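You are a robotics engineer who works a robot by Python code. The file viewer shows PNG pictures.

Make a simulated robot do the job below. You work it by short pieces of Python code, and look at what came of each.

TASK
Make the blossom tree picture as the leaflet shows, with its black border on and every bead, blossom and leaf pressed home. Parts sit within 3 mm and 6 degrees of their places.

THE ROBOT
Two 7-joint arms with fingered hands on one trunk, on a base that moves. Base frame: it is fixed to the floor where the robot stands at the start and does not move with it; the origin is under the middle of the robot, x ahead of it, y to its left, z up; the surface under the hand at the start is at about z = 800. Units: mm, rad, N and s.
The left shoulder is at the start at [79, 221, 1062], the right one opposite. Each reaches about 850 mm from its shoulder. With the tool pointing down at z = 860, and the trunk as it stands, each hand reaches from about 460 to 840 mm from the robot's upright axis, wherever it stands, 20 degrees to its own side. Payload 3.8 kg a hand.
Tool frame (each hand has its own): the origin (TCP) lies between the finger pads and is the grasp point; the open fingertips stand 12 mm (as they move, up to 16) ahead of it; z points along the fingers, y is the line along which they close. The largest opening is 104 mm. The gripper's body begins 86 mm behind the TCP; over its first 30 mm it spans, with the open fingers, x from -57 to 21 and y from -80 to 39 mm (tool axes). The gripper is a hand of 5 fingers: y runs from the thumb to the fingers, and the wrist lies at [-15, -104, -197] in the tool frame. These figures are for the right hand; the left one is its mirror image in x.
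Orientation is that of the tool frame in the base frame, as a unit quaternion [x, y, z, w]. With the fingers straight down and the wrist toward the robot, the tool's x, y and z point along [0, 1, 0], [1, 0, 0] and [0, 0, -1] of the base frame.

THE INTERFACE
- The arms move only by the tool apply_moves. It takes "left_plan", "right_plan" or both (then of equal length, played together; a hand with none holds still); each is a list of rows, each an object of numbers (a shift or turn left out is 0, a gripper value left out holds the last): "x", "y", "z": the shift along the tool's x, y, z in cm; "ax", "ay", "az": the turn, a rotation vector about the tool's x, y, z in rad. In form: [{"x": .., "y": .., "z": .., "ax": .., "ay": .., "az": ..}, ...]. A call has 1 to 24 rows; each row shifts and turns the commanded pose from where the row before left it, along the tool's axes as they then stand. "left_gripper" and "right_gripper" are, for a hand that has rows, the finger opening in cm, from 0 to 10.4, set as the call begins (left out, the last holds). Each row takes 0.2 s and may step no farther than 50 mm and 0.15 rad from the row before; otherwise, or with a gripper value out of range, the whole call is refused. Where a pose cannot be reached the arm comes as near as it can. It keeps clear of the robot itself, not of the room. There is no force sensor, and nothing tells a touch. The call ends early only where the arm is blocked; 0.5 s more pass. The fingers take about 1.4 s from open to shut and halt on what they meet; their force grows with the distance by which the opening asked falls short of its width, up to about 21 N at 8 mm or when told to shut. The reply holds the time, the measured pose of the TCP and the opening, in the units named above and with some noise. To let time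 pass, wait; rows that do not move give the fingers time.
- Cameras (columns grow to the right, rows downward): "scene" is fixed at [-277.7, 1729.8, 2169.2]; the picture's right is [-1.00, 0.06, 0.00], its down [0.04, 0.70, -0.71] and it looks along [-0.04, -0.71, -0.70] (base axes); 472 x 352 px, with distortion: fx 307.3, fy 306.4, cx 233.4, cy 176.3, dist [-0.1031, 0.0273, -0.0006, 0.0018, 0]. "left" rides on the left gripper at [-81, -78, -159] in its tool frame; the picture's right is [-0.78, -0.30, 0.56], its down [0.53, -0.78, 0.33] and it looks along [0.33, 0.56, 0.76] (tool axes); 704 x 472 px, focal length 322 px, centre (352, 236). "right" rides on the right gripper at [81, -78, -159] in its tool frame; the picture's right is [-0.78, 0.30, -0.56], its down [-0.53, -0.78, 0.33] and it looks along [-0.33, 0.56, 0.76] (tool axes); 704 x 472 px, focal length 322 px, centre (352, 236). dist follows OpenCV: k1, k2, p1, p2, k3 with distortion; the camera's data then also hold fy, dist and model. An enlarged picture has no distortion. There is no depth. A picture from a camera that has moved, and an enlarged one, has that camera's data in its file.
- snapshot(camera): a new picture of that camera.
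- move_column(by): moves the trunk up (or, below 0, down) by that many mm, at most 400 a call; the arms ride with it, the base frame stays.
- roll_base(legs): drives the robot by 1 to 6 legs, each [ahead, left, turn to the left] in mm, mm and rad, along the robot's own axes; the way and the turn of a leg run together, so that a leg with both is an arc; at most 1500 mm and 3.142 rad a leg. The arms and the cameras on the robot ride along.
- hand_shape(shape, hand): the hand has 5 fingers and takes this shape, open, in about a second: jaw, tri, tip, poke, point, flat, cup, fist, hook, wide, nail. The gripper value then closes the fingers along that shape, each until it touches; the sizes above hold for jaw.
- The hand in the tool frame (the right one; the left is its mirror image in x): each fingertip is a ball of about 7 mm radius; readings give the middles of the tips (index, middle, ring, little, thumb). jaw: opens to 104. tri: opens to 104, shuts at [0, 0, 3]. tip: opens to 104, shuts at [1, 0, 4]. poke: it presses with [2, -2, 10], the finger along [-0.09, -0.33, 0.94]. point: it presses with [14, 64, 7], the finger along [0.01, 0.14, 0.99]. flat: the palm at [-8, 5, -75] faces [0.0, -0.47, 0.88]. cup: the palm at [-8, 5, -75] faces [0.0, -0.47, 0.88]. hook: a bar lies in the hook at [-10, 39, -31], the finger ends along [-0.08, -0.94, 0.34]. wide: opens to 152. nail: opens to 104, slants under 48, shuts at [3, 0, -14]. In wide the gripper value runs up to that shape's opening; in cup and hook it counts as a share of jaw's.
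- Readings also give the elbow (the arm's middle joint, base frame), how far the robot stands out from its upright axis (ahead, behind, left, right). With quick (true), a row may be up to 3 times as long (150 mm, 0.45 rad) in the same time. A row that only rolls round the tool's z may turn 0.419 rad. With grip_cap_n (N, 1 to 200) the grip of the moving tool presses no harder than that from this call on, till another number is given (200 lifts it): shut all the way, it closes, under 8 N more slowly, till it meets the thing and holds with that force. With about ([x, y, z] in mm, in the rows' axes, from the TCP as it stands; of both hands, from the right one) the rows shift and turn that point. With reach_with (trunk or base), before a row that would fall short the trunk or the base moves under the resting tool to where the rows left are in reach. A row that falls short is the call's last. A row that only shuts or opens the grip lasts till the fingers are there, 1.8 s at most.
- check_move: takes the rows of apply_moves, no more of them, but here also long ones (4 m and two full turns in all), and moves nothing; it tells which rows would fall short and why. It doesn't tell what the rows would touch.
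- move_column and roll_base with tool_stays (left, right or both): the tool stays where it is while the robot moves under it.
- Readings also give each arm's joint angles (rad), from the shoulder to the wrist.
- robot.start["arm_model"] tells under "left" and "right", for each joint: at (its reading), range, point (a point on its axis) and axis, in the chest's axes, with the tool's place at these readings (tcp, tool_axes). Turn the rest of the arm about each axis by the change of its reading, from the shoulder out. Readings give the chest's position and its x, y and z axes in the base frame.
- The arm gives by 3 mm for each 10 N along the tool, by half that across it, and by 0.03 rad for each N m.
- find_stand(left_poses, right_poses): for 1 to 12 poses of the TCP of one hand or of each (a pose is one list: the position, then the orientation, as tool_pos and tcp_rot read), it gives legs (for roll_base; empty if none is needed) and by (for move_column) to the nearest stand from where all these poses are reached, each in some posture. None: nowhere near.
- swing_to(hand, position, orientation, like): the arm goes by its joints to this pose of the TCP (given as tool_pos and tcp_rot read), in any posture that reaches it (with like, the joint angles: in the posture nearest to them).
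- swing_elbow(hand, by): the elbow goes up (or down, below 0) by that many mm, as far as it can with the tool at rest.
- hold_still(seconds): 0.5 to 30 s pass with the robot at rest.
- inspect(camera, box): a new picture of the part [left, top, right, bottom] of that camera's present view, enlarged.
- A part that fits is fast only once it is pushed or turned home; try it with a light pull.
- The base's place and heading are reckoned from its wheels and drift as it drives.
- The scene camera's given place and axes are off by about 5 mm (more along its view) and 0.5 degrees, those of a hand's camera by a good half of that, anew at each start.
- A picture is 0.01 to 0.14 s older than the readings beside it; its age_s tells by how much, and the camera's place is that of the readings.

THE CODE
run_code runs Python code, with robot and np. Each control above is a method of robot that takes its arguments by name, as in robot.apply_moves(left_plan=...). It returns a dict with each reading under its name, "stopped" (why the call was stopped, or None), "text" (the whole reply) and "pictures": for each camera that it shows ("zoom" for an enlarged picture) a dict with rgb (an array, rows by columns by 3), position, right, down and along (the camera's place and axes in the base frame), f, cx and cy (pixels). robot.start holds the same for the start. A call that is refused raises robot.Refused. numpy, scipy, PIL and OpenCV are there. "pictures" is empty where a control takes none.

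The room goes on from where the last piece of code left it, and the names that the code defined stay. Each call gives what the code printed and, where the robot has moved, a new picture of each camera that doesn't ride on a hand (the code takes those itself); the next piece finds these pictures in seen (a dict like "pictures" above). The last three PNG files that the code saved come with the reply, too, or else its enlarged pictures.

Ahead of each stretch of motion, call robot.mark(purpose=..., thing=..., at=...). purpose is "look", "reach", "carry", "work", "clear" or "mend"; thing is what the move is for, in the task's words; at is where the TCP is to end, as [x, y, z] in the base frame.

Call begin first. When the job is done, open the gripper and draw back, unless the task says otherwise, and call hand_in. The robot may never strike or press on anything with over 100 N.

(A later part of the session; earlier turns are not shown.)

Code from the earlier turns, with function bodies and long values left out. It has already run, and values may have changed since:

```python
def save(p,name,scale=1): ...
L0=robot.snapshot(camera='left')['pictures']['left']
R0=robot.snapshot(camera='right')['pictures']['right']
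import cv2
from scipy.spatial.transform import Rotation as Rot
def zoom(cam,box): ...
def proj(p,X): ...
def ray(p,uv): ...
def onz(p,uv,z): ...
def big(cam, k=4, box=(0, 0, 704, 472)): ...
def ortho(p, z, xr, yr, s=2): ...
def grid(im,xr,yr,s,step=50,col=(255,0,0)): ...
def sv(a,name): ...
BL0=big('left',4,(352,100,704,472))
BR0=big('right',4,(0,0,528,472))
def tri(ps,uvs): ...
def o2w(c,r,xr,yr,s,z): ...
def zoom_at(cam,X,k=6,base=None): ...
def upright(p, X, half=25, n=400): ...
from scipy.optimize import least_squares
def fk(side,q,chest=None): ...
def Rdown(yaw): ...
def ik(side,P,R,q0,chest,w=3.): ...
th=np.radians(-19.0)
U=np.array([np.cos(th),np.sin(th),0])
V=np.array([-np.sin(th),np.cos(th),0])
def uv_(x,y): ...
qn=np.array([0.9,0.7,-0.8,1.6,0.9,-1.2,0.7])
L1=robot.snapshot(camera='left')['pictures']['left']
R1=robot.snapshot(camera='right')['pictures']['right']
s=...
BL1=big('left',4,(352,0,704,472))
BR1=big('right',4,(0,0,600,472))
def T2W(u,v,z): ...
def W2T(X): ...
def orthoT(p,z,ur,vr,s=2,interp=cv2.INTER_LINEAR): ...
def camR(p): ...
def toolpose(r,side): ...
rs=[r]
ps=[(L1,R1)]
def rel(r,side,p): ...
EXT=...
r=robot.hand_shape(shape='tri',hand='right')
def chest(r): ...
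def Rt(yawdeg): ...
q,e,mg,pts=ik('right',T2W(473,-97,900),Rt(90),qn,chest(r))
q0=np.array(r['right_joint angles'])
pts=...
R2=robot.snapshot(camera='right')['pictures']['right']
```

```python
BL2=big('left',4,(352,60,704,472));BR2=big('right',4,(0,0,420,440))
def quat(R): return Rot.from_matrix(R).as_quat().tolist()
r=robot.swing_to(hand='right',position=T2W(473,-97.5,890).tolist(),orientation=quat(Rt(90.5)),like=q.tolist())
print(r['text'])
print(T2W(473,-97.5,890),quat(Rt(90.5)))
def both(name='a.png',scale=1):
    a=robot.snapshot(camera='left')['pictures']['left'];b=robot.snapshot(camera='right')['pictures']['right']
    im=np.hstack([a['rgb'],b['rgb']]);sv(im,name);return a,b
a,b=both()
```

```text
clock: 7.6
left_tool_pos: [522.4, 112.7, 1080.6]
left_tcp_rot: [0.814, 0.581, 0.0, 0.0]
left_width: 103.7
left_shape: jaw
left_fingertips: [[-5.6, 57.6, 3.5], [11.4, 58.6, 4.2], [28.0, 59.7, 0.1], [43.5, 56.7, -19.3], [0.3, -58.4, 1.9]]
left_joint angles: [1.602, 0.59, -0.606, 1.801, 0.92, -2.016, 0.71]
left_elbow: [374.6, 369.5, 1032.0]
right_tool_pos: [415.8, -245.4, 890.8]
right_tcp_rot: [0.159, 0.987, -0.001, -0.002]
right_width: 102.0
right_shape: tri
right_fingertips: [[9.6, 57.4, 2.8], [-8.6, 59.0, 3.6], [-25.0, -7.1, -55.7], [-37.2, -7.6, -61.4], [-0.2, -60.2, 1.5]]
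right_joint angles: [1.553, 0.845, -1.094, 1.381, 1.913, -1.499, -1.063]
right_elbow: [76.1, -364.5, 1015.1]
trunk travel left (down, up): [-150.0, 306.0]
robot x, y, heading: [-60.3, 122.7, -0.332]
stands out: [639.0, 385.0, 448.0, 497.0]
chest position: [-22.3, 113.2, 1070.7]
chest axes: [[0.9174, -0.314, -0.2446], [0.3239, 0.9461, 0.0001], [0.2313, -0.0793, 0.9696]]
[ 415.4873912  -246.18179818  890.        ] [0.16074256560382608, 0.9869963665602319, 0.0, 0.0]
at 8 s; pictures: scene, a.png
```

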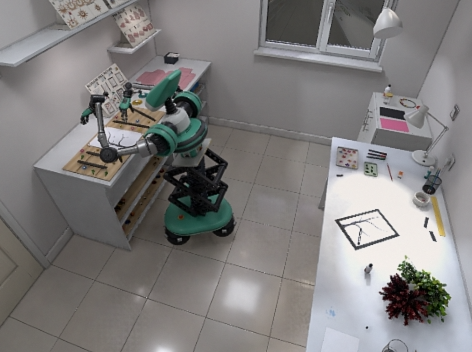

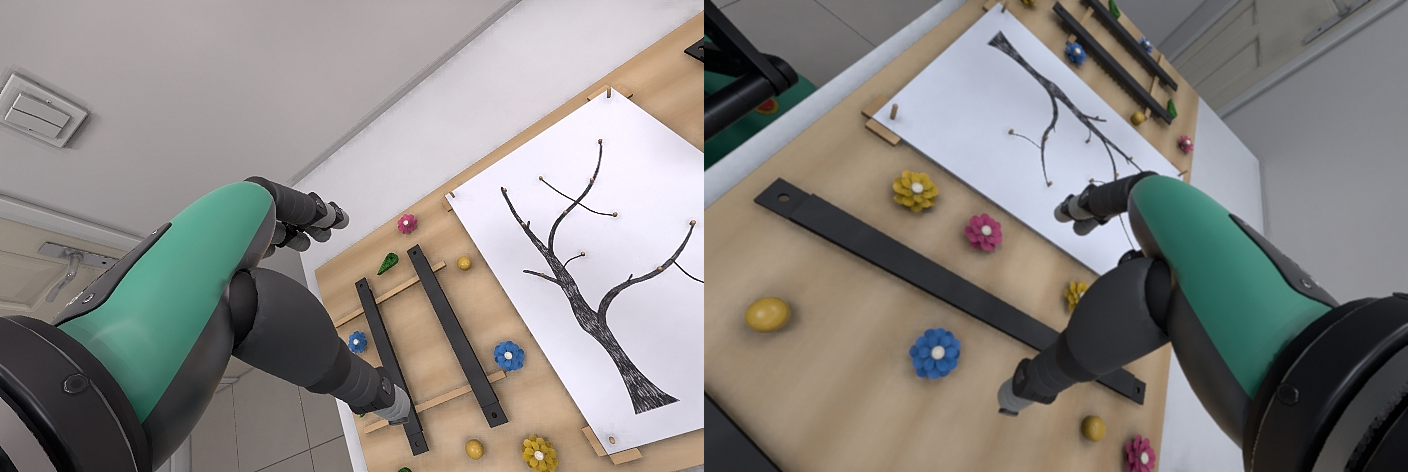

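```python
BR3=big('right',4,(0,0,500,472))
EXT['right'].append(rel(r,'right',b));EXT['left'].append(rel(r,'left',a))
for p,s in [(BL0,'left'),(BL1,'left'),(BL2,'left'),(BR0,'right'),(BR1,'right'),(BR2,'right'),(BR3,'right')]: p['side']=s
CAL={'left':np.zeros(6),'right':np.zeros(6)}
def cal(p,c=None):
    if c is None: c=CAL[p['side']]
    raw=p.get('raw',p)
    R0_=camR(raw);u_,_,vt=np.linalg.svd(R0_);R0_=u_@vt
    R=R0_@Rot.from_rotvec(c[:3]).as_matrix()
    q=dict(p);q['raw']={k:raw[k] for k in ['position','right','down','along']}
    q['position']=raw['position']+R0_@c[3:6];q['right'],q['down'],q['along']=R.T
    return q
def gray(a): return cv2.cvtColor(a,cv2.COLOR_RGB2GRAY).astype(np.float32)
def match(ref,p,u,v,z,h=7,srch=5,s=8):
    A=gray(orthoT(ref,z,(u-h,u+h),(v-h,v+h),s));Bc=orthoT(p,z,(u-h-srch,u+h+srch),(v-h-srch,v+h+srch),s)
    if (Bc.sum(-1)==0).mean()>0.2: return None
    B=gray(Bc)
    A=cv2.GaussianBlur(A,(0,0),1.5);B=cv2.GaussianBlur(B,(0,0),1.5)
    m=cv2.matchTemplate(B,A,cv2.TM_CCOEFF_NORMED);_,sc,_,(x,y)=cv2.minMaxLoc(m)
    if x in(0,m.shape[1]-1) or y in(0,m.shape[0]-1): return None
    dx=.5*(m[y,x-1]-m[y,x+1])/(m[y,x-1]-2*m[y,x]+m[y,x+1]);dy=.5*(m[y-1,x]-m[y+1,x])/(m[y-1,x]-2*m[y,x]+m[y+1,x])
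    du=-(y+dy-srch*s)/s;dv=-(x+dx-srch*s)/s
    return proj(p,T2W(u+du,v+dv,z)),sc,(du,dv)
CF=[(498,185),(548,151),(543,96),(482,151),(503,150),(445,108),(444,70),(343,175),(343,147),(420,155),(385,160),(466,161),(425,167),(438,130)]
def obs_card(p,ref,z=820,thr=0.9,srch=6,verbose=True):
    o={}
    for i,(u,v) in enumerate(CF):
        m=match(ref,p,u,v,z,srch=srch)
        if m and m[1]>thr: o['c%d'%i]=m[0]
        if verbose and m and m[1]>thr: print(i,'%.2f(%.1f,%.1f)'%(m[1],*m[2]),end=' ')
    if verbose: print()
    return o
REF=BL2
for p in [BL0,BL1,BL2,BR0,BR1,BR2,BR3]: p['obs']=obs_card(p,REF)
sv(grid(orthoT(BR3,816,(270,700),(-200,270),2.4),(270,700),(-200,270),2.4),'o2.png')
```

```text
0 1.00(0.4,-0.8) 1 0.99(0.5,-1.2) 3 1.00(0.2,-1.0) 4 1.00(0.3,-1.1) 11 1.00(0.2,-0.9) 12 0.92(0.2,-0.7) 
0 1.00(0.1,-0.4) 1 1.00(0.1,-0.4) 2 1.00(0.1,-0.3) 3 1.00(0.1,-0.4) 4 1.00(0.1,-0.4) 5 1.00(0.2,-0.3) 6 1.00(0.2,-0.3) 7 1.00(0.2,-0.4) 8 1.00(0.2,-0.4) 9 1.00(0.2,-0.4) 10 0.99(0.2,-0.4) 11 1.00(0.2,-0.4) 12 1.00(0.2,-0.4) 13 1.00(0.1,-0.3) 
0 1.00(-0.0,0.0) 1 1.00(-0.0,-0.0) 2 1.00(0.0,0.0) 3 1.00(0.0,-0.0) 4 1.00(-0.0,-0.0) 5 1.00(0.0,-0.0) 6 1.00(0.0,0.0) 7 1.00(-0.0,0.0) 8 1.00(-0.0,0.0) 9 1.00(0.0,-0.0) 10 1.00(-0.0,-0.0) 11 1.00(0.0,0.0) 12 1.00(-0.0,0.0) 13 1.00(-0.0,-0.0) 
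0 1.00(0.8,-0.2) 1 0.97(0.4,0.1) 2 0.99(0.4,0.5) 3 0.99(0.9,0.1) 4 1.00(0.7,0.1) 5 1.00(1.2,0.3) 6 0.99(1.1,0.6) 11 0.99(1.0,-0.0) 
0 1.00(0.5,0.5) 1 0.98(0.2,1.1) 2 0.99(0.3,1.5) 3 0.99(0.8,0.8) 4 1.00(0.6,0.9) 5 1.00(1.1,1.0) 6 0.98(1.2,1.3) 11 0.99(0.9,0.6) 13 1.00(1.1,0.8) 
0 1.00(0.5,1.1) 1 0.98(0.3,1.7) 2 0.98(0.4,2.0) 3 0.99(0.7,1.4) 4 1.00(0.6,1.4) 5 0.99(1.0,1.5) 6 0.99(1.1,1.8) 11 0.99(0.8,1.2) 13 1.00(1.0,1.4) 
0 0.99(-3.3,-3.6) 1 0.96(-4.1,-2.8) 3 0.99(-3.0,-2.8) 4 0.99(-3.2,-2.8) 5 0.99(-2.2,-2.2) 6 0.99(-2.2,-1.5) 7 0.99(-0.8,-3.3) 8 1.00(-0.8,-2.7) 9 0.98(-1.8,-2.9) 10 0.96(-1.4,-3.0) 11 0.97(-2.6,-3.2) 12 0.96(-2.1,-3.2) 13 0.99(-2.3,-2.4)
at 8 s; pictures: o2.png
```

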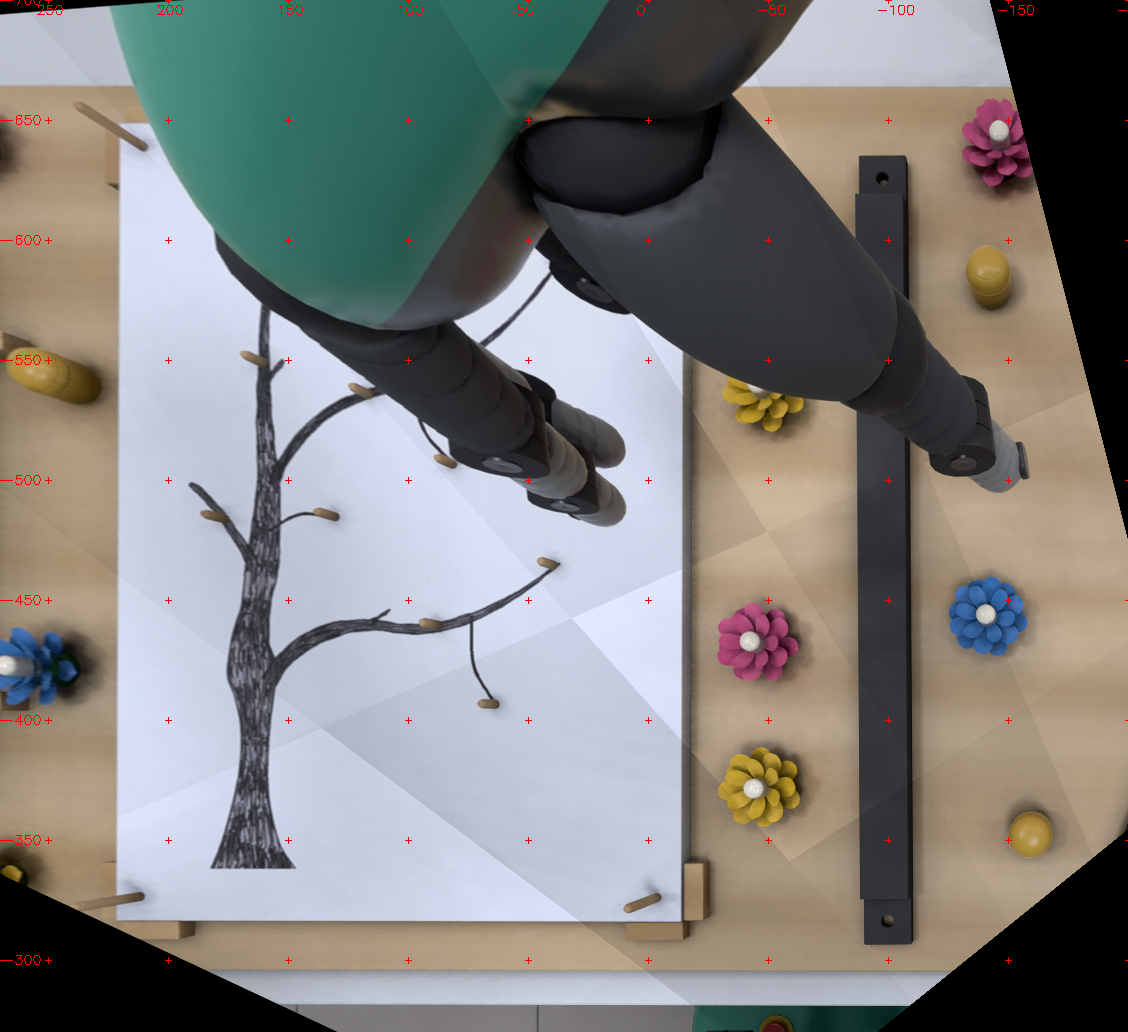

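```python
from scipy.ndimage import map_coordinates,gaussian_filter1d
from scipy.spatial import ConvexHull
def F_dark(c): return -c.mean(-1)
def F_peg(c): return (c[...,0]-c[...,2])*1.5
def F_yel(c): return 400*(c[...,0]+c[...,1]-2*c[...,2])/(c.sum(-1)+30)
def F_knob(c): return -200*(c.max(-1)-c.min(-1))/(c.max(-1)+20)
def F_leaf(c): return 500*(c[...,1]-c[...,0])/(c.sum(-1)+30)
def TW(A): A=np.asarray(A,float); return A[...,0:1]*U+A[...,1:2]*V+A[...,2:3]*np.array([0,0,1.])
def projT(p,A): return proj(p,TW(A))
def samples(p,parts,step,nmax=60):
    out=[];hs=[]
    for Pn in parts:
        uv=projT(p,Pn);hs.append((uv,ConvexHull(uv)))
    for k,(uv,h) in enumerate(hs):
        vs=h.vertices;acc=0
        for i,j in zip(vs,np.roll(vs,-1)):
            d=uv[j]-uv[i];Ln=np.linalg.norm(d);acc+=Ln
            if acc<step or Ln<1e-6: continue
            acc=0;n=min(nmax,max(1,int(Ln/step)));nr=np.array([d[1],-d[0]])/Ln
            for t in (np.arange(n)+.5)/n:
                q=uv[i]+t*d
                if any(((h2.equations[:,:2]@(q+nr*2)+h2.equations[:,2]).max()<0) for k2,(_,h2) in enumerate(hs) if k2!=k): continue
                out.append((k,i,j,t,q[0],q[1],nr[0],nr[1]))
    return np.array(out)
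def findedges(p,S,F,w,thr):
    ts=np.arange(-w-4,w+4.01,0.5)
    G=S[:,None,4:6]+ts[None,:,None]*S[:,None,6:8]-.5
    tg=np.stack([-S[:,7],S[:,6]],-1)[:,None,:]
    H,W=p['rgb'].shape[:2]
    C=0
    for o in(-1.2,0,1.2):
        Gq=(G+o*tg).astype(np.float32);C=C+cv2.remap(p['rgb'],Gq[...,0],Gq[...,1],cv2.INTER_LINEAR).astype(float)/3
    ok=(G[...,0].min(1)>1)&(G[...,0].max(1)<W-2)&(G[...,1].min(1)>1)&(G[...,1].max(1)<H-2)&(C.sum(-1).min(1)>0)
    g=-gaussian_filter1d(F(C),2.5,axis=1,order=1)*2
    g[:,:7]=0;g[:,-7:]=0
    k=(g*(1-0.3*(ts/(w+1))**2)).argmax(1);k=np.clip(k,1,len(ts)-2);ii=np.arange(len(S))
    for _ in range(2): k=np.clip(k+(g[ii,k+1]>g[ii,k])-1*(g[ii,k-1]>g[ii,k]),1,len(ts)-2)
    a,b,c=g[ii,k-1],g[ii,k],g[ii,k+1]
    off=ts[k]+0.5*np.clip(.5*(a-c)/(a-2*b+c-1e-9),-1,1)
    return S[:,4:6]+off[:,None]*S[:,6:8],ok&(b>thr)&(k>7)&(k<len(ts)-8)
def fit(views,model,x0,free,F,ws=(2.5,1.2,0.6,0.5),thr=3,step=0.6,prior=None,keep=None,nmax=60):
    x=np.array(x0,float);x00=x.copy();free=list(free)
    for w in ws:
        D=[];parts=model(x);off=np.cumsum([0]+[len(a) for a in parts]);A=np.vstack(parts)
        for p in views:
            sc=p['f']/np.median((TW(A)-p['position'])@p['along'])
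            S=samples(p,parts,max(1.5,step*sc),nmax)
            I=(off[S[:,0].astype(int)]+S[:,1]).astype(int);J=(off[S[:,0].astype(int)]+S[:,2]).astype(int)
            Q,ok=findedges(p,S,F,max(2.5,w*sc),thr)
            if keep is not None: ok&=keep(p,A[I]+(A[J]-A[I])*S[:,3:4],x,S)
            D.append((p,I[ok],J[ok],S[ok,3:4],Q[ok],S[ok,6:8],sc,len(S)))
        def res(y):
            xx=x.copy();xx[free]=y;A=np.vstack(model(xx));o=[]
            for p,I,J,t,Q,N,sc,_ in D:
                ui=projT(p,A[I]);uj=projT(p,A[J]);o.append(((ui+(uj-ui)*t-Q)*N).sum(1)/sc)
            if prior: o.append(np.array([(xx[k]-x00[k])*0.03/sg for k,sg in prior.items()]))
            return np.concatenate(o)
        if sum(len(d[1]) for d in D)<6: return None
        s=least_squares(res,x[free],loss='cauchy',f_scale=max(0.12,w*0.25),x_scale='jac');x[free]=s.x
    rr=res(s.x)
    return dict(x=x,rms=float(np.median(abs(rr))),n=[int(len(d[1])) for d in D],inl=float((abs(rr)<0.25).sum()/sum(d[7] for d in D)),D=D,model=model)
ANG=np.linspace(0,2*np.pi,40,endpoint=False)
def revolve(prof,c,tilt=(0,0)):
    A=np.vstack([np.stack([r_*np.cos(ANG),r_*np.sin(ANG),np.full_like(ANG,z_)],1) for r_,z_ in prof])
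    if tilt[0] or tilt[1]: A=Rot.from_rotvec([tilt[0],tilt[1],0]).apply(A)
    return A+np.array(c)
def m_peg(x): # u,v,ztop,height,radius
    r_=x[4];return [revolve([(r_,-x[3]),(r_,-1.0),(r_-0.25,-0.45),(r_-0.8,0)],x[:3])]
def drawfit(f,k=0,size=300,pad=1.3,box=None):
    p,I,J,t,Q,N,sc,_=f['D'][k];parts=f['model'](f['x']);uv=projT(p,np.vstack(parts) if box is None else box)
    c=(uv.max(0)+uv.min(0))/2;h=(uv.max(0)-uv.min(0)).max()/2*pad;s=size/2/h
    M=np.array([[s,0,size/2-s*c[0]+.5*s-.5],[0,s,size/2-s*c[1]+.5*s-.5]]);im=cv2.warpAffine(p['rgb'],M,(size,size),flags=cv2.INTER_CUBIC)
    for Pn in parts:
        w=projT(p,Pn);w=(w[ConvexHull(w).vertices]-c)*s+size/2-.5
        cv2.polylines(im,[(w*16).astype(np.int32)],True,(0,255,255),1,cv2.LINE_AA,4)
    for q in (Q-c)*s+size/2-.5: cv2.circle(im,tuple((q*16).astype(int)),16,(255,0,0),-1,cv2.LINE_AA,4)
    return im
def sheet(ims,name,nc=6):
    ims=list(ims)
    while len(ims)%nc and len(ims)>nc: ims.append(np.zeros_like(ims[0]))
    sv(np.vstack([np.hstack(ims[i:i+nc]) for i in range(0,len(ims),nc)]),name)
PEG={'FL':[640,207.5,835,15],'FR':[639,-7,835,15],'NL':[329,208,835,15],'NR':[330,-6,835,15],
 'p1':[604.5,149,825,5],'b1':[550.5,157,825,5],'p2':[486,173,825,5],'y1':[592,108,825,5],'y2':[537.5,113,825,5],'p3':[556,70,825,5],'b2':[592.5,35,825,5],'b3':[441.5,84,825,5],'y3':[466,36,825,5],'l1':[486.5,127.5,825,5],'l2':[508.5,78.5,825,5],'l3':[409.5,61.5,825,5]}
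def BA(views,sig_t=0.4,sig_r=0.0008,verbose=True):
    names=sorted({k for p in views for k in p['obs']});names=[k for k in names if sum(k in p['obs'] for p in views)>1]
    X0={}
    for k in names:
        X0[k]=W2T(tri([cal(p) for p in views if k in p['obs']],[p['obs'][k] for p in views if k in p['obs']])[0]) if k[0]!='c' else np.array([*CF[int(k[1:])],820.])
    idx={k:i for i,k in enumerate(names)};nv=len(views)
    card=np.array([k[0]=='c' for k in names])
    OB=[(np.array([idx[k] for k in p['obs'] if k in idx]),np.array([p['obs'][k] for k in p['obs'] if k in idx])) for p in views]
    def unpack(y):
        X=y[13+6*nv:].reshape(-1,3).copy();return y[:6],y[6:12],y[12],y[13:13+6*nv].reshape(nv,6),X
    def res(y,det=False):
        cl,cr,zc,dv,X=unpack(y);o=[]
        for p,d,(ii,uv) in zip(views,dv,OB):
            q=cal(p,(cl if p['side']=='left' else cr)+d);W=TW(X[ii])
            o.append(((proj(q,W)-uv)*(((W-q['position'])@q['along'])/q['f'])[:,None]).ravel()/0.08)
        if det: return o
        o+=[(dv/np.array([sig_r]*3+[sig_t]*3)).ravel(),cl/np.array([.005]*3+[3]*3),cr/np.array([.005]*3+[3]*3),(X[card,2]-zc)/0.02]
        return np.concatenate(o)
    y0=np.r_[CAL['left'],CAL['right'],820,np.zeros(6*nv),np.array([X0[k] for k in names]).ravel()]
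    s=least_squares(res,y0,x_scale='jac',loss='soft_l1',f_scale=2.5,max_nfev=60)
    cl,cr,zc,dv,X=unpack(s.x);CAL['left']=cl.copy();CAL['right']=cr.copy()
    sd=np.sqrt(np.diag(np.linalg.pinv(s.jac.T@s.jac)))
    if verbose:
        print('L',cl.round(4),sd[:6].round(4));print('R',cr.round(4),sd[6:12].round(4));print('zc',zc,sd[12])
        for p,d,o in zip(views,dv,res(s.x,True)): print(p['side'],(d[:3]*1000).round(1),d[3:].round(2),'rms',round(0.08*np.sqrt((o**2).mean()),3),len(o)//2)
    for p,d in zip(views,dv): p['dv']=d.copy()
    return {k:X[i] for k,i in idx.items()},zc
VIEWS=[BL0,BL1,BL2,BR0,BR1,BR2,BR3]
MAP,ZC=BA(VIEWS)
def calv(p): return cal(p,CAL[p['side']]+p.get('dv',0))
ims=[]
for p in [BL2,BR2,BR3]:
    q=calv(p)
    for k in ['FL','FR','NL','NR','p2','y3']:
        g=PEG[k];f=fit([q],m_peg,[g[0],g[1],ZC+g[3],g[3],2],[0,1],F_peg)
        if f: print(k,f['x'].round(2),round(f['rms'],3),f['inl']);ims.append(drawfit(f))
        else: ims.append(np.zeros((300,300,3),np.uint8))
sheet(ims,'z1.png')
```

```text
L [-1.3000e-03 -3.6000e-03  3.4000e-03  2.3885e+00 -1.5275e+00  1.0695e+00] [0.0021 0.0023 0.0023 1.6102 1.2348 1.8172]
R [-0.0027  0.0029  0.0026  0.9019  1.4015 -2.0961] [1.6000e-03 1.2000e-03 1.9000e-03 1.2958e+00 9.2800e-01 1.7177e+00]
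zc 818.9560107559136 2.397224166288468
left [-1.3 -0.5 -0.9] [0.33 0.1  0.35] rms 0.067 6
left [0.5 0.1 0.6] [-0.3   0.03 -0.26] rms 0.022 14
left [0.6 0.3 0.4] [ 0.01 -0.15 -0.06] rms 0.019 14
right [ 1.2 -0.4 -0.7] [-0.4  -0.37  0.31] rms 0.03 8
right [-0.7 -0.1  0.7] [ 0.07  0.19 -0.27] rms 0.033 9
right [-0.9  0.2  0.4] [0.17 0.18 0.15] rms 0.027 9
right [ 0.4  0.3 -0.3] [ 0.15  0.   -0.23] rms 0.05 13
FL [641.34 206.56 833.96  15.     2.  ] 0.135 0.8157894736842105
FR [640.04  -7.88 833.96  15.     2.  ] 0.091 0.8297872340425532
NL [329.58 208.24 833.96  15.     2.  ] 0.104 1.0
p2 [486.2  173.04 823.96   5.     2.  ] 0.129 0.6666666666666666
y3 [466.51  36.49 823.96   5.     2.  ] 0.083 1.0
FL [641.6  206.85 833.96  15.     2.  ] 0.106 0.509090909090909
FR [640.68  -7.74 833.96  15.     2.  ] 0.126 0.43478260869565216
NR [328.53  -6.15 833.96  15.     2.  ] 0.212 0.5862068965517241
p2 [486.32 173.17 823.96   5.     2.  ] 0.071 0.8846153846153846
y3 [466.55  36.85 823.96   5.     2.  ] 0.111 0.7391304347826086
FL [641.52 207.5  833.96  15.     2.  ] 0.129 0.2807017543859649
NL [329.65 208.98 833.96  15.     2.  ] 0.057 0.25862068965517243
NR [328.16  -5.81 833.96  15.     2.  ] 0.114 1.0
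p2 [486.24 173.57 823.96   5.     2.  ] 0.147 0.7083333333333334
y3 [466.46  36.94 823.96   5.     2.  ] 0.145 1.0
at 8 s; pictures: z1.png
```

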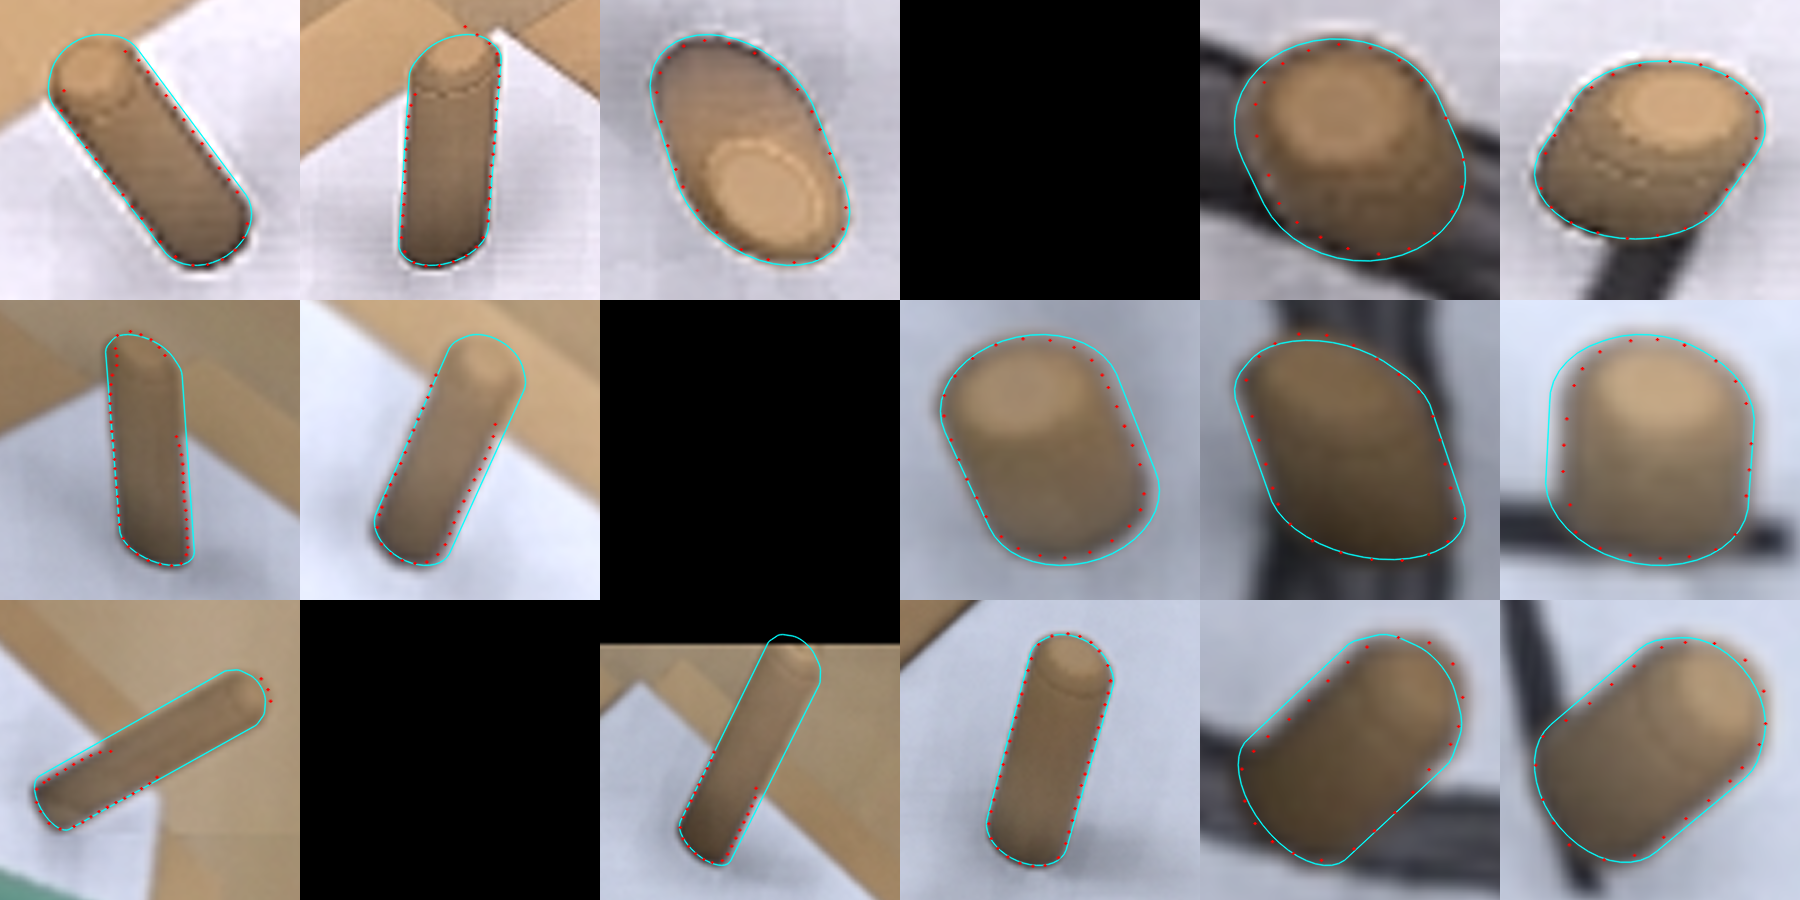

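```python
def m_peg(x):
    r_=x[4];return [revolve([(r_,-x[3]),(r_,-1.5),(r_-0.45,-0.3),(r_-0.8,0)],x[:3])]
def m_pegb(x): return m_peg([x[0],x[1],x[2]+x[3],x[3],x[4]])
Vc=[calv(p) for p in VIEWS]
for k in ['NR','FL','y3','l1','l2','y1']:
    g=PEG[k];f=fit(Vc,m_pegb,[g[0],g[1],ZC,g[3],2],[0,1,3,4],F_peg);print(k,f['x'].round(2),f['rms'],f['n'])
def m_knob(x):
    r_=x[3];return [revolve([(r_,-6),(r_,-1.8),(r_-0.4,-1.0),(r_-1.2,-0.45),(1.2,-0.05),(0.1,0)],x[:3])]
keep_knob=lambda p,X,x,S: X[:,2]>x[2]-4.5
BLO={'pkR1':[640,-146],'yeR1':[539,-49],'pkR2':[436,-46],'yeR2':[376,-48],'blR':[446,-141],'pkL':[644,286],'blL1':[520,431],'blL2':[424,251],'yeL':[333,273]}
ims=[]
for k,g in BLO.items():
    f=fit(Vc,m_knob,[g[0],g[1],827,4],[0,1,2],F_knob,ws=(3,2,1.2,.6,.5),keep=keep_knob,thr=6)
    print(k,f['x'].round(2),round(f['rms'],3),f['n']);BLO[k]=list(f['x'][:3])
    for i in np.argsort(f['n'])[::-1][:2]: ims.append(drawfit(f,i,pad=1.6))
sheet(ims,'z1.png')
```

```text
NR [328.34  -6.17 818.96  16.13   1.85] 0.07346626274978842 [0, 0, 0, 0, 27, 27, 45]
FL [641.13 206.63 818.96  15.73   1.8 ] 0.07027831002358204 [35, 32, 32, 44, 49, 49, 29]
y3 [466.42  36.61 818.96   5.88   1.83] 0.05714074351389685 [0, 24, 24, 19, 21, 21, 22]
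l1 [486.88 127.16 818.96   5.89   1.78] 0.07474108135845087 [0, 20, 20, 22, 24, 24, 24]
l2 [508.55  78.26 818.96   5.88   1.78] 0.04837046124741169 [0, 20, 20, 20, 24, 24, 22]
y1 [592.37 107.63 818.96   5.84   1.78] 0.06001944455347523 [22, 20, 21, 21, 24, 24, 0]
pkR1 [ 639.01 -150.01  827.33    4.  ] 0.112 [0, 0, 0, 16, 17, 17, 21]
yeR1 [537.42 -52.03 828.     4.  ] 0.057 [0, 0, 0, 22, 16, 16, 6]
pkR2 [433.34 -48.81 828.11   4.  ] 0.041 [0, 0, 0, 22, 20, 20, 15]
yeR2 [373.98 -50.2  828.48   4.  ] 0.054 [0, 0, 0, 21, 22, 22, 18]
blR [ 443.84 -143.94  828.16    4.  ] 0.098 [0, 0, 0, 23, 20, 20, 23]
pkL [645.27 285.2  827.76   4.  ] 0.101 [20, 14, 14, 23, 0, 0, 20]
blL1 [520.56 432.31 827.63   4.  ] 0.084 [18, 9, 8, 0, 0, 0, 19]
blL2 [424.73 251.01 827.89   4.  ] 0.064 [26, 22, 23, 0, 0, 0, 22]
yeL [334.36 273.43 826.26   4.  ] 0.021 [0, 23, 23, 0, 0, 0, 0]
at 8 s; pictures: z1.png
```

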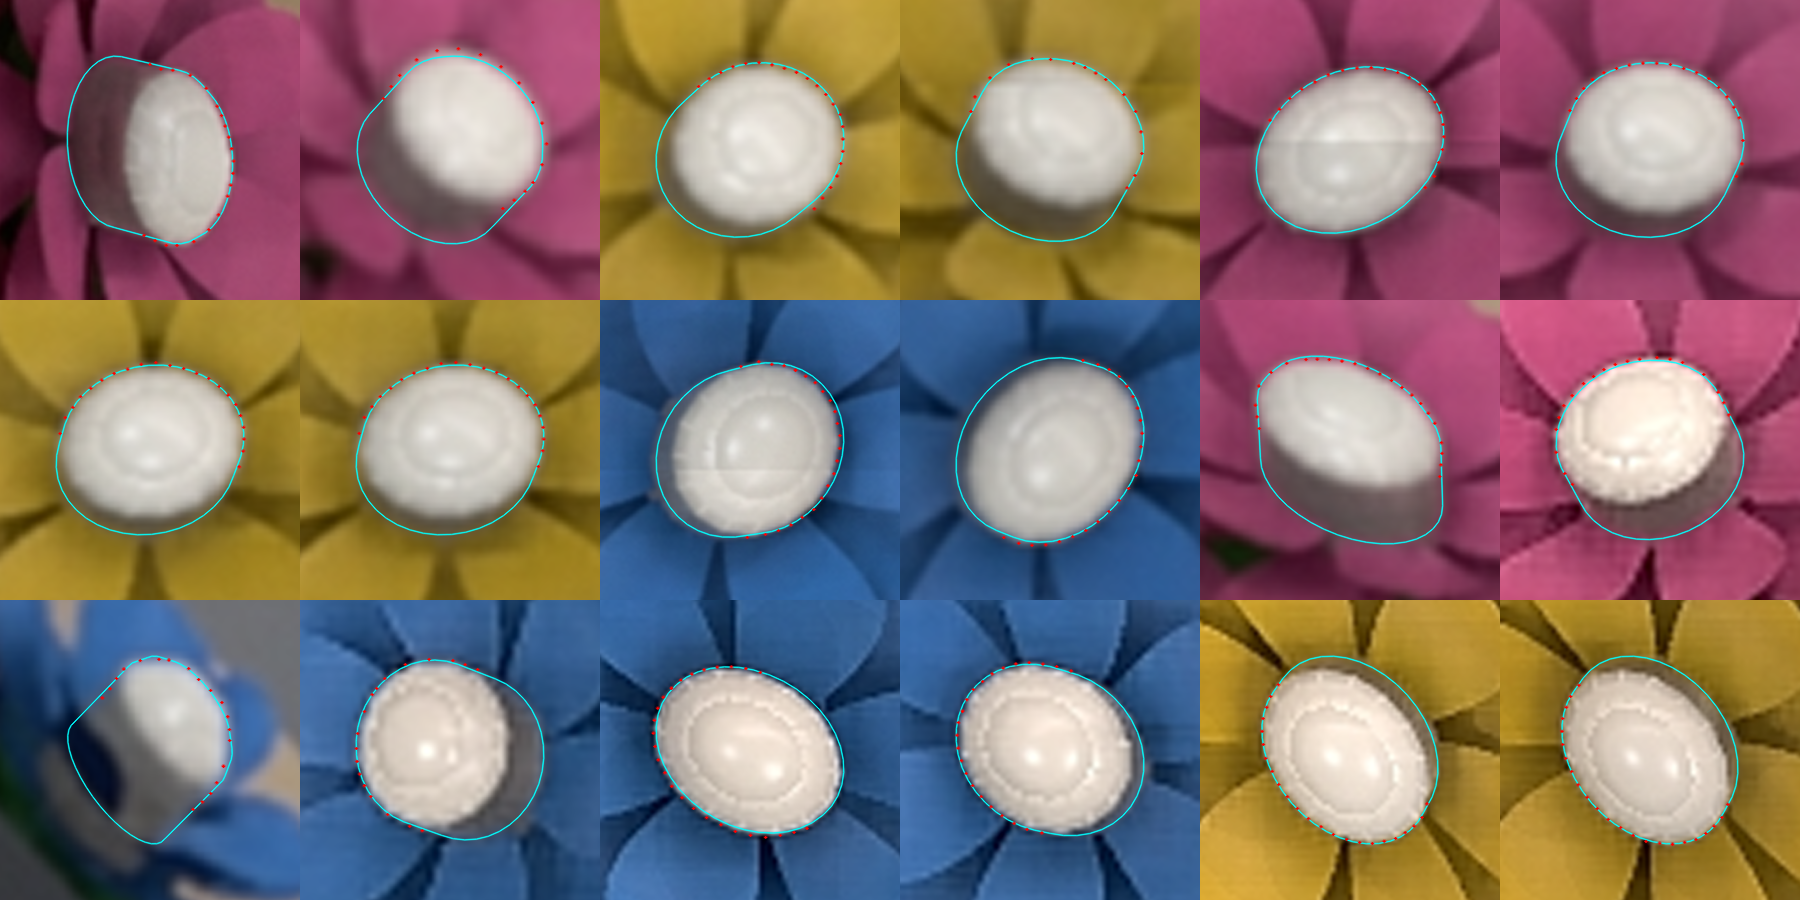

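```python
for k in PEG: PEG[k][3]=16 if k in('FL','FR','NL','NR') else 6
def obs_more(p,pegs=None,blos=None,ws=(2.5,1.2,.6,.5)):
    q=calv(p)
    for k in (PEG if pegs is None else pegs):
        g=PEG[k]
        if (TW([g[0],g[1],ZC])-q['position'])@q['along']<50: continue
        f=fit([q],m_pegb,[g[0],g[1],ZC,g[3],1.82],[0,1],F_peg,ws=ws)
        if f and f['inl']>(0.5 if g[3]>10 else 0.7) and f['rms']<0.15: p['obs']['g'+k]=projT(q,f['x'][:3])
    for k in (BLO if blos is None else blos):
        g=BLO[k]
        if (TW(g)-q['position'])@q['along']<50: continue
        f=fit([q],m_knob,[g[0],g[1],ZK,4],[0,1],F_knob,ws=ws,keep=keep_knob,thr=6)
        if f and f['inl']>0.35 and f['rms']<0.12: p['obs']['k'+k]=projT(q,f['x'][:3])
def BA(views,sig_t=0.4,sig_r=0.0008,verbose=True):
    global ZC,ZK
    names=sorted({k for p in views for k in p['obs']});names=[k for k in names if sum(k in p['obs'] for p in views)>1]
    X0={k:(MAP[k] if k in MAP else W2T(onz(calv([p for p in views if k in p['obs']][0]),[p for p in views if k in p['obs']][0]['obs'][k],ZK if k[0]=='k' else ZC))) for k in names}
    idx={k:i for i,k in enumerate(names)};nv=len(views)
    kn=np.array([k[0]=='k' for k in names])
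    OB=[(np.array([idx[k] for k in p['obs'] if k in idx]),np.array([p['obs'][k] for k in p['obs'] if k in idx])) for p in views]
    def unpack(y):
        X=np.c_[y[14+6*nv:].reshape(-1,2),np.where(kn,y[13],y[12])];return y[:6],y[6:12],y[12:14],y[14:14+6*nv].reshape(nv,6),X
    def res(y,det=False):
        cl,cr,zc,dv,X=unpack(y);o=[]
        for p,d,(ii,uv) in zip(views,dv,OB):
            q=cal(p,(cl if p['side']=='left' else cr)+d);W=TW(X[ii])
            o.append(((proj(q,W)-uv)*(((W-q['position'])@q['along'])/q['f'])[:,None]).ravel()/0.08)
        if det: return o
        o+=[(dv/np.array([sig_r]*3+[sig_t]*3)).ravel(),cl/np.array([.005]*3+[3]*3),cr/np.array([.005]*3+[3]*3)]
        return np.concatenate(o)
    y0=np.r_[CAL['left'],CAL['right'],ZC,ZK,np.concatenate([p.get('dv',np.zeros(6)) for p in views]),np.array([X0[k][:2] for k in names]).ravel()]
    s=least_squares(res,y0,x_scale='jac',loss='soft_l1',f_scale=2.5,max_nfev=40)
    cl,cr,zc,dv,X=unpack(s.x);CAL['left']=cl.copy();CAL['right']=cr.copy();ZC,ZK=zc
    sd=np.sqrt(np.diag(np.linalg.pinv(s.jac.T@s.jac)));k_=np.array([1e3]*3+[1]*3)
    print('L',(cl*k_).round(2),(sd[:6]*k_).round(2));print('R',(cr*k_).round(2),(sd[6:12]*k_).round(2));print('zc,zk',zc.round(2),sd[12].round(2))
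    if verbose:
        for p,d,o in zip(views,dv,res(s.x,True)): print(p['side'],(d[:3]*1000).round(1),d[3:].round(2),'rms',round(0.08*np.sqrt((o**2).mean()),3),len(o)//2)
    for p,d in zip(views,dv): p['dv']=d.copy()
    for k,i in idx.items():
        MAP[k]=X[i]
        if k[0]=='g': PEG[k[1:]][:2]=X[i][:2]
        if k[0]=='k' and k[1:] in BLO: BLO[k[1:]]=list(X[i])
ZK=828.
for it in range(2):
    for p in VIEWS: obs_more(p)
    BA(VIEWS,verbose=it==1)
print({k:np.round(v[:2],2).tolist() for k,v in PEG.items()})
Pp={k:np.array(PEG[k][:2]) for k in ['FL','FR','NL','NR']}
for a_,b_ in [('FL','NL'),('FR','NR'),('FL','FR'),('NL','NR')]: d=Pp[a_]-Pp[b_];print(a_,b_,np.linalg.norm(d).round(2),np.degrees(np.arctan2(d[1],d[0])).round(3))
def boxv(x0,x1,y0,y1,z0,z1): return np.array([[a,b,c] for a in(x0,x1) for b in(y0,y1) for c in(z0,z1)],float)
def place_(A,x): return Rot.from_euler('ZYX',[x[3],x[4],x[5]]).apply(A)+np.array(x[:3])
def m_long(x): # u,v,zbottom,yaw,pitch,roll,L,W,H
    L_,W_,H_=x[6]/2,x[7]/2,x[8]
    return [place_(boxv(-L_+20.3,L_-20.3,-W_,W_,0,H_),x),place_(boxv(-L_,L_,-W_,W_,0,H_/2),x)]
Vc=[calv(p) for p in VIEWS]
f=fit(Vc[3:],m_long,[473,-99.5,811,0.01,0,0,332,20,8],[0,1,2,3,6,7,8],F_dark,ws=(4,2,1,.6,.5));print(f['x'].round(3),f['rms'],f['n'],f['inl'])
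S1=f['x'].copy()
ims=[drawfit(f,k,400,box=place_(boxv(e*140,e*170,-12,12,0,8),f['x'])) for k in (2,3) for e in (-1,1)]
f=fit(Vc[4:6],m_long,[470,-255,S1[2],-0.37,0,0,*S1[6:]],[0,1,3],F_dark,ws=(6,4,2,1,.6,.5));print(f['x'].round(3),f['rms'],f['n'],f['inl'])
S2=f['x'].copy()
sheet(ims,'z1.png')
```

```text
L [-0.42 -2.87  3.69  2.4  -1.26  1.2 ] [1.51 1.17 1.85 1.37 1.02 1.74]
R [-3.61  1.91  3.17  1.18  1.05 -1.96] [1.41 0.97 1.8  1.27 0.84 1.71]
zc,zk [819.47 828.27] 2.33
L [-0.4  -2.86  3.69  2.4  -1.26  1.2 ] [1.51 1.17 1.85 1.37 1.02 1.74]
R [-3.62  1.9   3.18  1.18  1.04 -1.95] [1.41 0.97 1.8  1.27 0.84 1.71]
zc,zk [819.48 828.28] 2.33
left [-1.7 -0.  -1.7] [0.44 0.22 0.7 ] rms 0.055 14
left [ 0.8 -0.1  0.7] [-0.36  0.06 -0.4 ] rms 0.033 31
left [0.6 0.1 0.8] [-0.03 -0.31 -0.18] rms 0.033 31
right [ 1.4 -0.4 -0.9] [-0.62 -0.16  0.47] rms 0.088 27
right [-1.3  0.1  0.6] [ 0.06  0.1  -0.51] rms 0.042 29
right [-1.7 -0.4  0.5] [0.33 0.07 0.22] rms 0.047 28
right [ 1.4  0.7 -0.2] [ 0.18  0.   -0.22] rms 0.052 29
{'FL': [640.75, 206.26], 'FR': [639.27, -7.9], 'NL': [329.62, 208.2], 'NR': [328.29, -5.85], 'p1': [604.25, 148.19], 'b1': [550.51, 156.36], 'p2': [485.96, 172.77], 'y1': [591.99, 107.44], 'y2': [537.23, 112.72], 'p3': [555.84, 69.8], 'b2': [592.54, 34.81], 'b3': [441.57, 84.52], 'y3': [466.14, 36.6], 'l1': [486.67, 127.07], 'l2': [508.26, 78.17], 'l3': [408.65, 60.91]}
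FL NL 311.13 -0.359
FR NR 310.99 -0.377
FL FR 214.16 89.605
NL NR 214.06 89.643
[ 4.72511e+02 -1.00108e+02  8.13879e+02  3.00000e-03  0.00000e+00
  0.00000e+00  3.30181e+02  1.99340e+01  6.93000e+00] 0.045735425355766475 [238, 324, 324, 240] 0.8022508038585209
[ 4.68953e+02 -2.57037e+02  8.13879e+02 -3.81000e-01  0.00000e+00
  0.00000e+00  3.30181e+02  1.99340e+01  6.93000e+00] 0.05244258329176732 [269, 269] 0.785958904109589
at 8 s; pictures: z1.png
```

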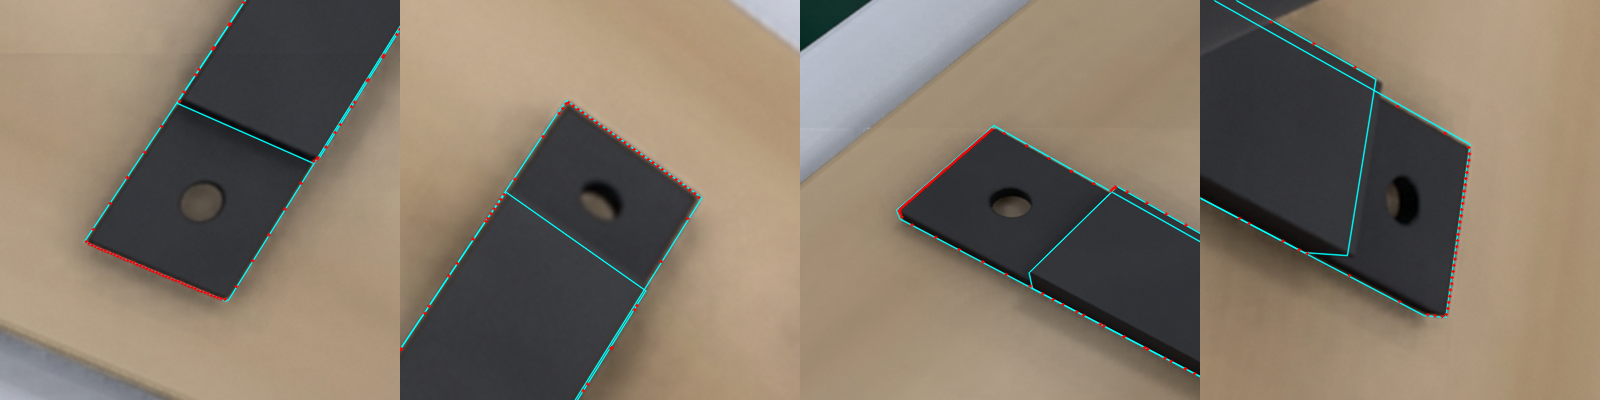

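```python
from scipy.spatial.transform import Slerp
CMD={'right':[T2W(473,-97.5,890),Rt(90.5)],'left':list(toolpose(r,'left'))}
CMD['left'][1]=Rdown(-0.3300)
LAST=r
def extR(side):
    return Rot.from_matrix([e[1] for e in EXT[side]]).mean().as_matrix(),np.mean([e[0] for e in EXT[side]],0)
def mkpath(side,pts,R1=None,vmax=40,acc=12,rad=25,rspan=(0,1),vend=None,v0=None,nmin=1):
    P0,R0_=CMD[side];R1=R0_ if R1 is None else R1
    Q=[P0]+[TW(p) for p in pts];L=[Q[0]]
    for i in range(1,len(Q)-1):
        a,b,c=Q[i-1],Q[i],Q[i+1];la,lc=np.linalg.norm(b-a),np.linalg.norm(c-b)
        ra=min(rad,la*(0.6 if i==1 else 0.5));rc=min(rad,lc*(0.6 if i==len(Q)-2 else 0.5))
        s=b+(a-b)/la*ra;e=b+(c-b)/lc*rc
        L+=[(1-t)**2*s+2*t*(1-t)*b+t*t*e for t in np.linspace(0,1,12)]
    L.append(Q[-1]);L=np.array(L);sl=np.r_[0,np.cumsum(np.linalg.norm(np.diff(L,axis=0),axis=1)+1e-9)];S=sl[-1]
    rv=Rot.from_matrix(R0_.T@R1).as_rotvec();ang=np.linalg.norm(rv)
    for n in range(nmin,200):
        k=np.arange(n);w=np.minimum(np.minimum((v0 or acc)+k*acc,(vend or acc*0.6)+(n-1-k)*acc),vmax)
        if w.sum()<S: continue
        s=np.r_[0,np.cumsum(w)]/w.sum()
        fr=np.clip((s-rspan[0])/(rspan[1]-rspan[0]),0,1)
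        if ang*np.diff(fr).max()<=0.145: break
    return [(np.array([np.interp(si*S,sl,L[:,j]) for j in range(3)]),R0_@Rot.from_rotvec(rv*fi).as_matrix()) for si,fi in zip(s[1:],fr[1:])]
def torows(start,poses):
    P,R=start;rows=[]
    for P2,R2 in poses:
        d=R.T@(P2-P)/10;a=Rot.from_matrix(R.T@R2).as_rotvec()
        rows.append(dict(x=float(d[0]),y=float(d[1]),z=float(d[2]),ax=float(a[0]),ay=float(a[1]),az=float(a[2])));P,R=P2,R2
    return rows
def state(side,r=None):
    r=r or LAST;P,R=toolpose(r,side);c=CMD[side]
    return f"{side} t={r['clock']} T={W2T(P).round(2)} err={W2T(P-c[0]).round(2)} rot_err(mrad)={(W2T(Rot.from_matrix(R@c[1].T).as_rotvec())*1e3).round(1)} w={r[side+'_width']} stop={r['stopped']}"
def run(left=None,right=None,lg=None,rg=None,quiet=False,**kw):
    global LAST
    pl={s:list(p) for s,p in(('left',left),('right',right)) if p is not None}
    n=max(len(p) for p in pl.values())
    for s in pl: pl[s]+=[pl[s][-1] if pl[s] else tuple(CMD[s])]*(n-len(pl[s]))
    for i in range(0,n,24):
        a=dict(kw)
        for s in pl:
            a[s+'_plan']=torows(CMD[s],pl[s][i:i+24]);g=lg if s=='left' else rg
            if g is not None and i==0: a[s+'_gripper']=g/10
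        LAST=robot.apply_moves(**a)
        for s in pl: CMD[s]=list(pl[s][min(i+24,n)-1])
        if LAST['stopped']: print('STOPPED',LAST['text']);break
    if not quiet:
        for s in pl: print(state(s),'n',n)
    return LAST
def check(side,poses):
    for i in range(0,len(poses),24):
        st=CMD[side];ps_=poses[:i+24] if len(poses)<=24 else poses[::2]+[poses[-1]]
        return robot.check_move(**{side+'_plan':torows(st,ps_)})['text'].split('\n')[0:3]
def go(side,pts,R1=None,g=None,**kw):
    mk={k:kw.pop(k) for k in list(kw) if k in('vmax','acc','rad','rspan','vend','v0','nmin')}
    return run(**{side:mkpath(side,pts,R1,**mk),side[0]+'g':g},**kw)
def grip(side,g,n=1,**kw): return run(**{side:[tuple(CMD[side])]*n,side[0]+'g':g},**kw)
def mark(purpose,thing,X): robot.mark(purpose=purpose,thing=thing,at=[round(float(a),1) for a in TW(X)])
def snap(side):
    p=robot.snapshot(camera=side)['pictures'][side];p['side']=side;return p
print(state('right'))
mark('reach','long black border strip',[472.5,-100,836])
go('right',[[472.3,-100.6,836]],Rt(90.2),g=34,vmax=14,acc=6)
print(LAST['right_fingertips'])
a,b=both()
```

```text
right t=7.6 T=[473.04 -96.66 890.8 ] err=[0.04 0.84 0.8 ] rot_err(mrad)=[-2.6  3.6  3.4] w=102.0 stop=None
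right t=9.2 T=[ 473.69 -101.3   835.1 ] err=[ 1.39 -0.7  -0.9 ] rot_err(mrad)=[-0.7  3.9  6.7] w=34.3 stop=None n 6
[[9.3, 23.1, 3.6], [-9.7, 23.8, 4.0], [-24.6, -7.5, -56.7], [-35.9, -7.9, -62.5], [-0.7, -25.0, 2.8]]
at 9 s; pictures: scene, a.png
```

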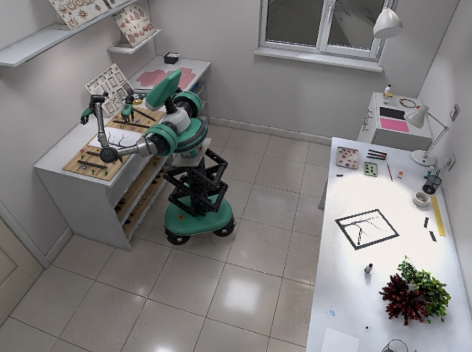

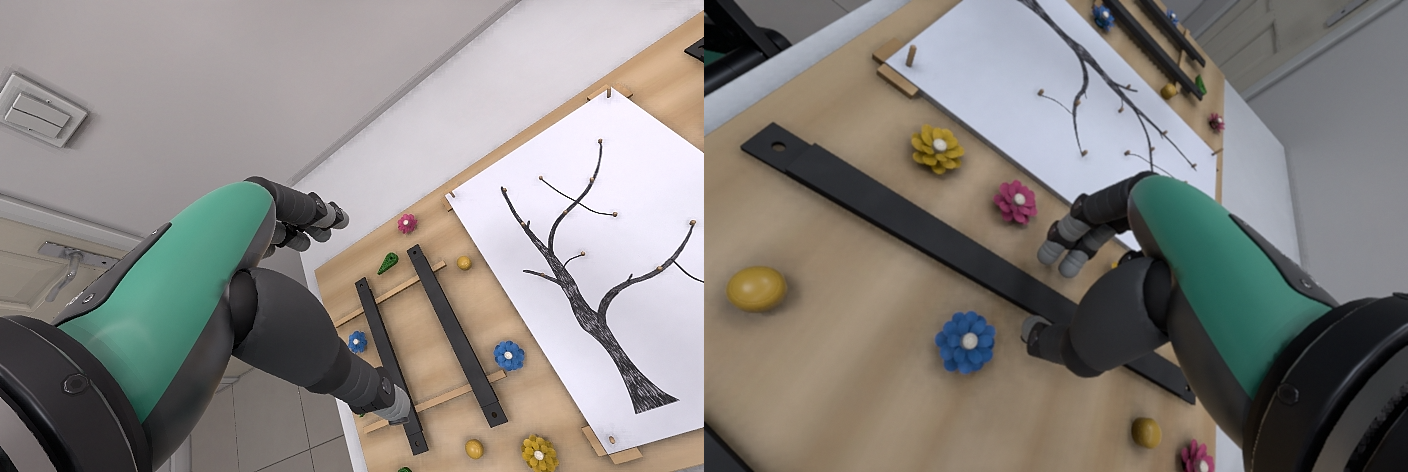

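```python
EXT['right'].append(rel(LAST,'right',b))
BR4=big('right',4,(0,0,528,472));BR4['side']='right'
REFc=calv(BL2)
def obs_card(p,thr=0.93,srch=4):
    q=calv(p);o={};ref=calv(BL2)
    for i in range(len(CF)):
        u,v,z=MAP['c%d'%i]
        if (TW([u,v,z])-q['position'])@q['along']<50: continue
        u,v,z=W2T(onz(ref,BL2['obs']['c%d'%i],ZC))
        m=match(ref,q,u,v,z,srch=srch)
        if m and m[1]>thr: o['c%d'%i]=m[0]
    return o
BR4['obs']=obs_card(BR4);obs_more(BR4);VIEWS.append(BR4);BA(VIEWS)
q=calv(BR4)
f=fit([q],m_long,S1,[0,1,3],F_dark,ws=(3,2,1,.6,.5));print(f['x'].round(3),f['rms'],f['n'],f['inl'])
def tipsT(side,r=None):
    r=r or LAST;P,R=toolpose(r,side);return W2T(P+np.array(r[side+'_fingertips'])@R.T)
print(tipsT('right').round(1))
z=cal({**zoom('right',[300,215,460,375]),'side':'right'})
im=z['rgb'].copy();im=cv2.resize(im,None,fx=2,fy=2,interpolation=cv2.INTER_CUBIC)
for t in tipsT('right')[[0,1,4]]:
    c=projT(z,t)*2;rad_=7*z['f']/((TW(t)-z['position'])@z['along'])*2
    cv2.circle(im,(int(c[0]),int(c[1])),int(rad_),(0,255,255),1)
sv(im,'z1.png')
```

```text
L [-0.34 -2.83  3.32  1.78 -0.86  1.6 ] [1.49 1.14 1.83 1.36 1.01 1.74]
R [-3.1   2.19  2.8   0.9   0.81 -2.22] [1.36 0.9  1.77 1.27 0.82 1.7 ]
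zc,zk [818.79 827.64] 2.29
left [-1.6 -0.1 -1.8] [0.4  0.13 0.83] rms 0.059 14
left [ 0.8 -0.1  0.7] [-0.35  0.11 -0.44] rms 0.036 31
left [0.5 0.1 0.8] [-0.02 -0.26 -0.22] rms 0.037 31
right [ 1.1 -0.3 -0.9] [-0.61 -0.31  0.64] rms 0.088 27
right [-1.8  0.   0.7] [ 0.05  0.18 -0.49] rms 0.043 29
right [-2.2 -0.4  0.6] [0.31 0.15 0.23] rms 0.049 28
right [ 0.9  0.4 -0.1] [0.44 0.27 0.38] rms 0.048 29
right [ 1.1  0.4 -0.3] [-0.22 -0.28 -1.02] rms 0.067 28
[ 4.73064e+02 -1.00030e+02  8.13879e+02  3.00000e-03  0.00000e+00
  0.00000e+00  3.30181e+02  1.99340e+01  6.93000e+00] 0.03937009308555604 [210] 0.6884057971014492
[[ 464.1  -78.3  831.5]
 [ 483.1  -77.4  831. ]
 [ 498.6 -108.5  891.7]
 [ 509.9 -108.8  897.5]
 [ 474.6 -126.3  832.3]]
at 9 s; pictures: z1.png
```

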